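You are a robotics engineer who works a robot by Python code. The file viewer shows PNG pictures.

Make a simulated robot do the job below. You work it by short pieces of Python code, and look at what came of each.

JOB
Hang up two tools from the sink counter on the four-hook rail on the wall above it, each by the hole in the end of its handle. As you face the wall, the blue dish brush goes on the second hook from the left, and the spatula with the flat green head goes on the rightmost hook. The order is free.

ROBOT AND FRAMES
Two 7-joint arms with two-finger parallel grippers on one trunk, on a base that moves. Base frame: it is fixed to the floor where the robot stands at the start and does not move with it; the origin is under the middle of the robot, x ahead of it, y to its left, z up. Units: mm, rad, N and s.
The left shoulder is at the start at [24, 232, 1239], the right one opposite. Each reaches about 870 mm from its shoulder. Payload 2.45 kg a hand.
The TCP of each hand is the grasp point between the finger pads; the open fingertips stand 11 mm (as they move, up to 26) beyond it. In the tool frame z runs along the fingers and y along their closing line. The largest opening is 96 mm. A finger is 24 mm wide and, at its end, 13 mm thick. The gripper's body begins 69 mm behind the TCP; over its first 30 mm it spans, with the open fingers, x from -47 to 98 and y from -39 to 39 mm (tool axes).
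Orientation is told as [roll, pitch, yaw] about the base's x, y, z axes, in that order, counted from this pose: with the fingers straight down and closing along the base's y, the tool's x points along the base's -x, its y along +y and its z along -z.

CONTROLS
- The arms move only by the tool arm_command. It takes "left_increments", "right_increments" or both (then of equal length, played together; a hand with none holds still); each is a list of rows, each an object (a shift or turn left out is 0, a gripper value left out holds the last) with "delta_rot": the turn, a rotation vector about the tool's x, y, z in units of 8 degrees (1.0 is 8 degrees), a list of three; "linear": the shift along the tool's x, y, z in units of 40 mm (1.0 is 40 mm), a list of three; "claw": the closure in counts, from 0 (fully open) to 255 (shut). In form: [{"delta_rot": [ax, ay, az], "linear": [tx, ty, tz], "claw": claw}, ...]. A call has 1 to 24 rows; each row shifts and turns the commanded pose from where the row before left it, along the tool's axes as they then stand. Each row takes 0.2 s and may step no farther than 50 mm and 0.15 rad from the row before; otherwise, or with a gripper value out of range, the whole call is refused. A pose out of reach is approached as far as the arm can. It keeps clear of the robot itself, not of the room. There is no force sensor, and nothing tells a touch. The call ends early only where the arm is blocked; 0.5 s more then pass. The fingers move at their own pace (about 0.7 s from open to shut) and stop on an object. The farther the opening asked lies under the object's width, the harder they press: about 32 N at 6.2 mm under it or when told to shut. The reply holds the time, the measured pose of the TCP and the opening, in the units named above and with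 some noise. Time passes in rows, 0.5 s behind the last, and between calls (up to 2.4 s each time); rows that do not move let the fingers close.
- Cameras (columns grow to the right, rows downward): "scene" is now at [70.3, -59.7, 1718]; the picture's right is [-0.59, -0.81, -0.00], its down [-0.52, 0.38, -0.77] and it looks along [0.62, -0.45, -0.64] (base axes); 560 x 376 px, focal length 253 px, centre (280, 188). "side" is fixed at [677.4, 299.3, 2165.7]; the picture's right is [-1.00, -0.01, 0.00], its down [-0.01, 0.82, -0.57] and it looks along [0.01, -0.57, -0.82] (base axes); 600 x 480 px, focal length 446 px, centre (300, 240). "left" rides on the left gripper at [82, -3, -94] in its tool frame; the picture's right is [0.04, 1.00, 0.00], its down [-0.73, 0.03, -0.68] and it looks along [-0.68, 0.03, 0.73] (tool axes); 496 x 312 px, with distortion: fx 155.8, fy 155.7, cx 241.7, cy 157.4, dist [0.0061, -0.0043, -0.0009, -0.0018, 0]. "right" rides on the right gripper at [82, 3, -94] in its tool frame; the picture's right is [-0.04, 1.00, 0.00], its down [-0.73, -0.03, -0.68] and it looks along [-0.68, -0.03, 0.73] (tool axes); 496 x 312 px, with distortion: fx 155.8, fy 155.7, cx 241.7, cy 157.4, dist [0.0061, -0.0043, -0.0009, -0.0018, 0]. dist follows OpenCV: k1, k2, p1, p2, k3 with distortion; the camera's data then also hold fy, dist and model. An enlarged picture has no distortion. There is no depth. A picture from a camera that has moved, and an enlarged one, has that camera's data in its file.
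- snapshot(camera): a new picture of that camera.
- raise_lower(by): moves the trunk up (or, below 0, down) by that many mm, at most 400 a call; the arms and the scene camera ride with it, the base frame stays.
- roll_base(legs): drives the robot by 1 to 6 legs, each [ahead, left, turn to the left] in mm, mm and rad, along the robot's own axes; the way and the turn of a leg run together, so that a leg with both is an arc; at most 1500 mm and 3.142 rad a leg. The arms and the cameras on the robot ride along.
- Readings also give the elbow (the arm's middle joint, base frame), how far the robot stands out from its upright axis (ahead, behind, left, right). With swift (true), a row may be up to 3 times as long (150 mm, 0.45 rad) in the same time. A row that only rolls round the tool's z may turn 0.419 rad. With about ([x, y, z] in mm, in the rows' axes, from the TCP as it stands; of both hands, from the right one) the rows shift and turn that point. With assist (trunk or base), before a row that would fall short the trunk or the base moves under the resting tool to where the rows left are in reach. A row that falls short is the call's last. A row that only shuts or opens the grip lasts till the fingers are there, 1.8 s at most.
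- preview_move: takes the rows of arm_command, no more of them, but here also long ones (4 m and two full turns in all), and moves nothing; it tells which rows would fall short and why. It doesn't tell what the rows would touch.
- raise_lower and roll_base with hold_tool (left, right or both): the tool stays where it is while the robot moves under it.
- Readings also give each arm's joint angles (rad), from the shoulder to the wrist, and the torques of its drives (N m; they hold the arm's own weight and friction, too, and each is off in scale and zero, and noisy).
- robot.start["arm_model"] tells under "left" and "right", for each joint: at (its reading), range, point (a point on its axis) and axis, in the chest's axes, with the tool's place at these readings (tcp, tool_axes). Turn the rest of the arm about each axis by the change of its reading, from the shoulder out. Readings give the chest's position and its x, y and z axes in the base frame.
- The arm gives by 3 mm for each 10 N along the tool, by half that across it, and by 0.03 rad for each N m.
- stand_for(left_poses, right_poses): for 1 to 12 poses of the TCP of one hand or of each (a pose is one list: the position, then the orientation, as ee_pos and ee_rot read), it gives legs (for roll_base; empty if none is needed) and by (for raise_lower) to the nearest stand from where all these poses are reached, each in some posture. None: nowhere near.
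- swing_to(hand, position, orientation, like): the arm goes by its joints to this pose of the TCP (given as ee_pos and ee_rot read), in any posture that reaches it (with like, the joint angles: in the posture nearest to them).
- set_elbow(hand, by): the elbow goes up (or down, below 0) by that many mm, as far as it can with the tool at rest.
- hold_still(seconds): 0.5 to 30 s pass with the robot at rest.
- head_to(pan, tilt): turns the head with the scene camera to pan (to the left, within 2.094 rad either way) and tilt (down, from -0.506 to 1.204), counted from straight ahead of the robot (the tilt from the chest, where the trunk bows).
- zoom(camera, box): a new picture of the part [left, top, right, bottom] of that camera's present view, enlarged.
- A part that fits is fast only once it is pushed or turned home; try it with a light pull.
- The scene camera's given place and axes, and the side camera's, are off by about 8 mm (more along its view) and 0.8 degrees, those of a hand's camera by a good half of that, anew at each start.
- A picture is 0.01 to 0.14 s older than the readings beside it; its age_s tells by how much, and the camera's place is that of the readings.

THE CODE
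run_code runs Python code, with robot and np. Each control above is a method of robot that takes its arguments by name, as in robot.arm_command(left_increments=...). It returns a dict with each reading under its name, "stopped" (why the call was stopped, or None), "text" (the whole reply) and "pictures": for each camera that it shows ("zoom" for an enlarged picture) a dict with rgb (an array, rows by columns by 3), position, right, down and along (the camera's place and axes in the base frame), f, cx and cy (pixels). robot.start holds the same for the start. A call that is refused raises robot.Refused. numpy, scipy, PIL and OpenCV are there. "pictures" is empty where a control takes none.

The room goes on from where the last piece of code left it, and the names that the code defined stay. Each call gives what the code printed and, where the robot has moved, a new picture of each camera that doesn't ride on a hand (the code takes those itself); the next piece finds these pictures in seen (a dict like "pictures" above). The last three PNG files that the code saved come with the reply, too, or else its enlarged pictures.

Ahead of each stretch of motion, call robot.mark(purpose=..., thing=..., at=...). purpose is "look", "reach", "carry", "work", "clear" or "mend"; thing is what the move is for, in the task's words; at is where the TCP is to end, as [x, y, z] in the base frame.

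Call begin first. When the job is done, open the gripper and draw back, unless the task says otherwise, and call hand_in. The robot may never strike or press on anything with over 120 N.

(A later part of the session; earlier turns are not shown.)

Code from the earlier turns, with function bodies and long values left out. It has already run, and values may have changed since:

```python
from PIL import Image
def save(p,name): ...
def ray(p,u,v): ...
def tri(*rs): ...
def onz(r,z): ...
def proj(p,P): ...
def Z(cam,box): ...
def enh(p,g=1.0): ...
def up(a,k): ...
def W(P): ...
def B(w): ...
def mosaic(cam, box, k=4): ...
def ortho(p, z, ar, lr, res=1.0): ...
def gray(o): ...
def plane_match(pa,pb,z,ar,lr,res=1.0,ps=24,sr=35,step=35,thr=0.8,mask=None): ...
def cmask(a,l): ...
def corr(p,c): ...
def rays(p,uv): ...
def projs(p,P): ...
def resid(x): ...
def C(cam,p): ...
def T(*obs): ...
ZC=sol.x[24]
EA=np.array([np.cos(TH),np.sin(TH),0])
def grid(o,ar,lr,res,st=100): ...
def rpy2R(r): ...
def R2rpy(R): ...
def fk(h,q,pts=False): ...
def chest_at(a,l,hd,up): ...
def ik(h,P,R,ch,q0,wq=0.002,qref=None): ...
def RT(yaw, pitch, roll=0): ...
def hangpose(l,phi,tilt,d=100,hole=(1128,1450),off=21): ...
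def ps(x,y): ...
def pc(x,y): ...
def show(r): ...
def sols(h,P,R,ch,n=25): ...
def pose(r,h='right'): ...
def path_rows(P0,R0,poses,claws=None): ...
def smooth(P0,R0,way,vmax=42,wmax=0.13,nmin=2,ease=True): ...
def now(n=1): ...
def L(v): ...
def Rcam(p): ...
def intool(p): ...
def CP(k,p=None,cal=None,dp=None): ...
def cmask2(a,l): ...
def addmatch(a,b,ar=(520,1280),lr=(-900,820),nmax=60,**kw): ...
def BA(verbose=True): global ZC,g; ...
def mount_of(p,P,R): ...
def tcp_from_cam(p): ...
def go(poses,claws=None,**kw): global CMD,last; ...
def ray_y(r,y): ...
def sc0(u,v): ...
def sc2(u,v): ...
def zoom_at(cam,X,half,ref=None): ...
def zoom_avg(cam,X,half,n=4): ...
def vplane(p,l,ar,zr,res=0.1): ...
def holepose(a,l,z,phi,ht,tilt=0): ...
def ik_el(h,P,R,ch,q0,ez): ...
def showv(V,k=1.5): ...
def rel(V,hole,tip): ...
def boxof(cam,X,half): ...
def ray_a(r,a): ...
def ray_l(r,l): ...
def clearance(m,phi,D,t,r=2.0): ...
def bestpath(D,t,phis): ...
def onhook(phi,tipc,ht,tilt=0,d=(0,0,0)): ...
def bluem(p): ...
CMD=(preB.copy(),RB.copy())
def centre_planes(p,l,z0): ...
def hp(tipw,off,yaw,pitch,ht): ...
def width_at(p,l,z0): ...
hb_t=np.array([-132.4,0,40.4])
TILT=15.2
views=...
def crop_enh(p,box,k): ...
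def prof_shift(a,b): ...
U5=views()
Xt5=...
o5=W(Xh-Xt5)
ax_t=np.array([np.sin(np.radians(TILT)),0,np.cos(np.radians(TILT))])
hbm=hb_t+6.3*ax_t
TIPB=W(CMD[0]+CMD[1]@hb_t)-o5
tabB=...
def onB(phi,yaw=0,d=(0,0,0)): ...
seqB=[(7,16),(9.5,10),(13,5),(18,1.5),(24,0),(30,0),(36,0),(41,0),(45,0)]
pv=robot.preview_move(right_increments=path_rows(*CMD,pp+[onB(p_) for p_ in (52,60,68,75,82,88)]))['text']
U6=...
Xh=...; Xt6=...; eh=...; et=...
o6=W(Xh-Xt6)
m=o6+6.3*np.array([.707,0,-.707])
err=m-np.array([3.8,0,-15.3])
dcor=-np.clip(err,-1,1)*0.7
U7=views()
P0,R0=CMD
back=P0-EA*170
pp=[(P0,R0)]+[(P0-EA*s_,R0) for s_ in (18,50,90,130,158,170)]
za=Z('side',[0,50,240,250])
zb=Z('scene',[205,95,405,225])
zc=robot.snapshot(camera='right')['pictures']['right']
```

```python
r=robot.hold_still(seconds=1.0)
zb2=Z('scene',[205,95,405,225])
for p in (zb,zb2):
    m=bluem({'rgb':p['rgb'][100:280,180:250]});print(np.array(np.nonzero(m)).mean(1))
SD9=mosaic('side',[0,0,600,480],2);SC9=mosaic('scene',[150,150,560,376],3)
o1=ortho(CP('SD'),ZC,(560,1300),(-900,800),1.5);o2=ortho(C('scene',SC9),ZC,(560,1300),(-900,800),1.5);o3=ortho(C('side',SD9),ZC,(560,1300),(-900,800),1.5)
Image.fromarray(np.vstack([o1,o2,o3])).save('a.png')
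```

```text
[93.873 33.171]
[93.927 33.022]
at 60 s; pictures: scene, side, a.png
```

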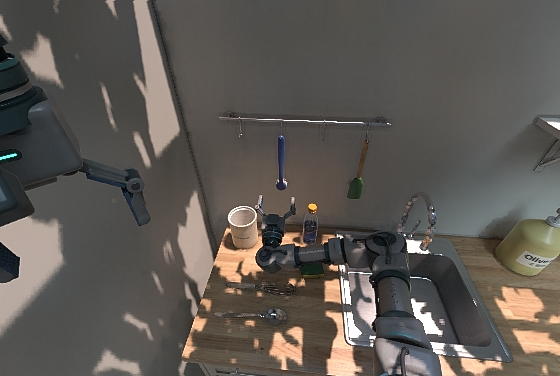

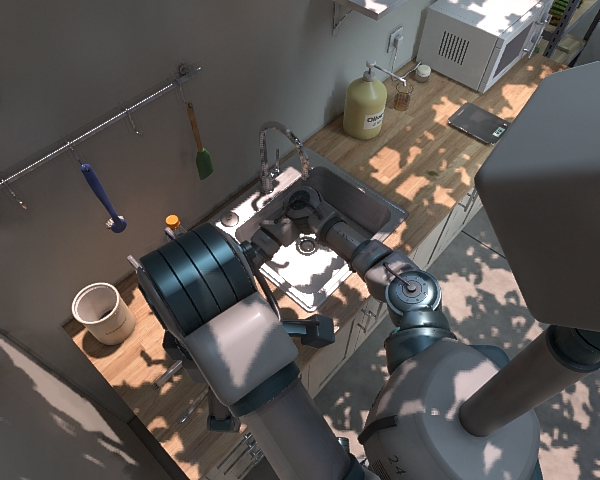

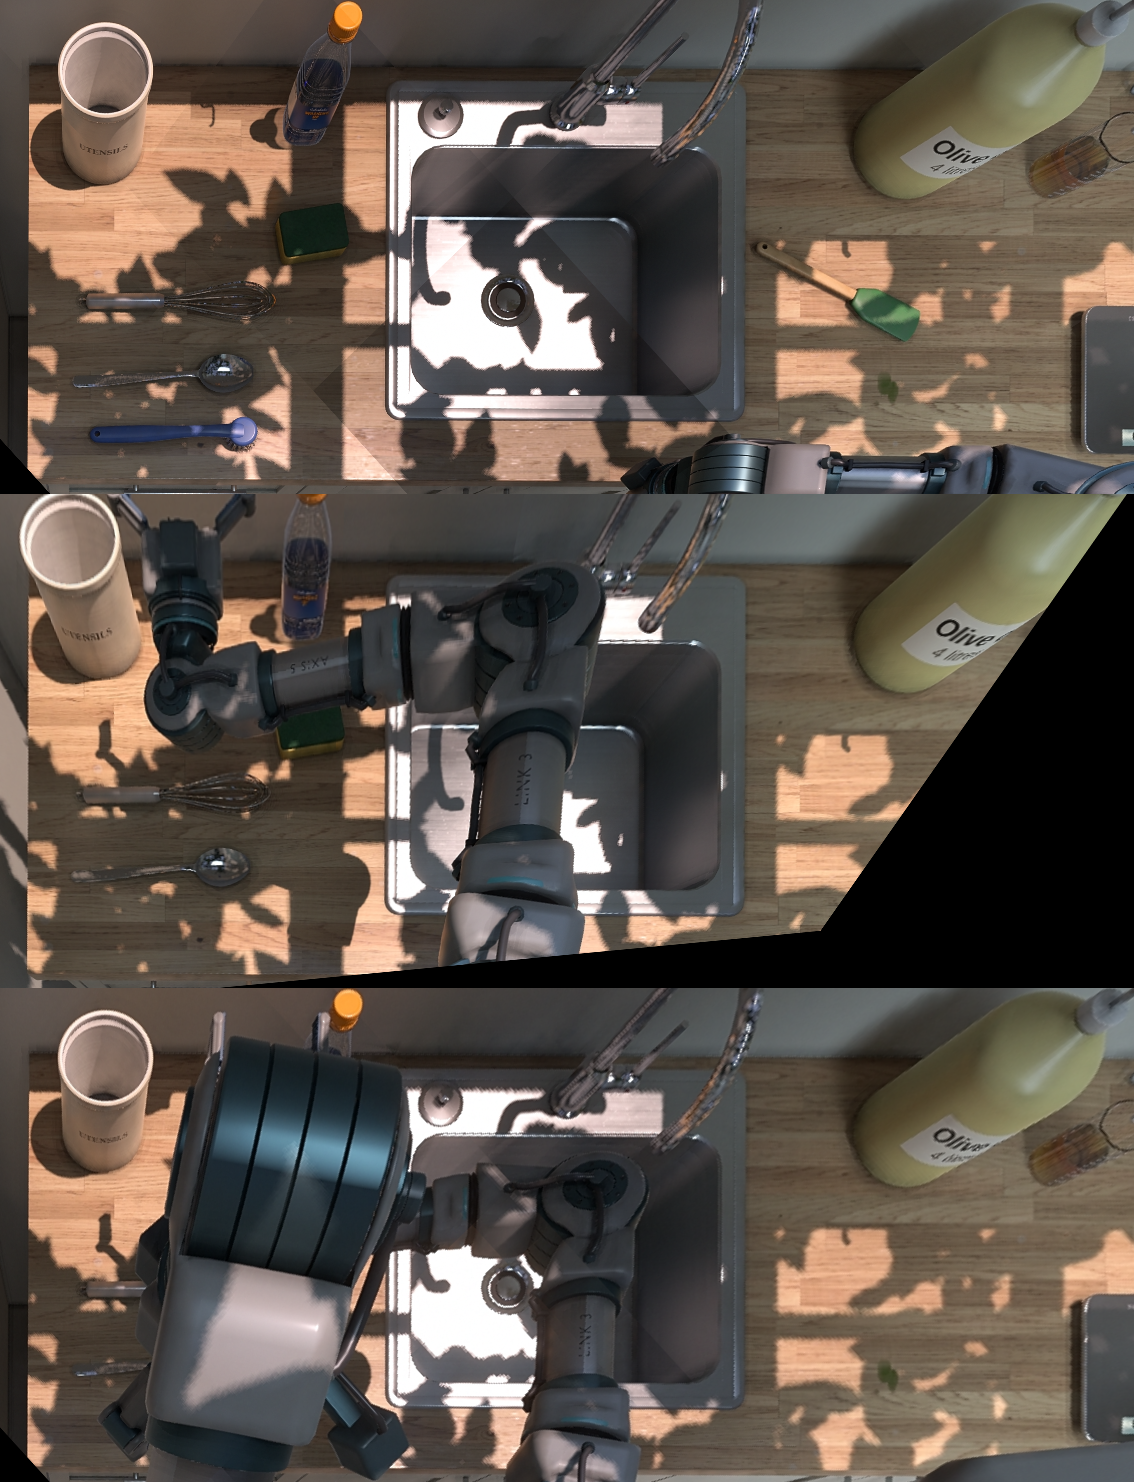

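Request:
hand_in()

```text
Handed in.
```

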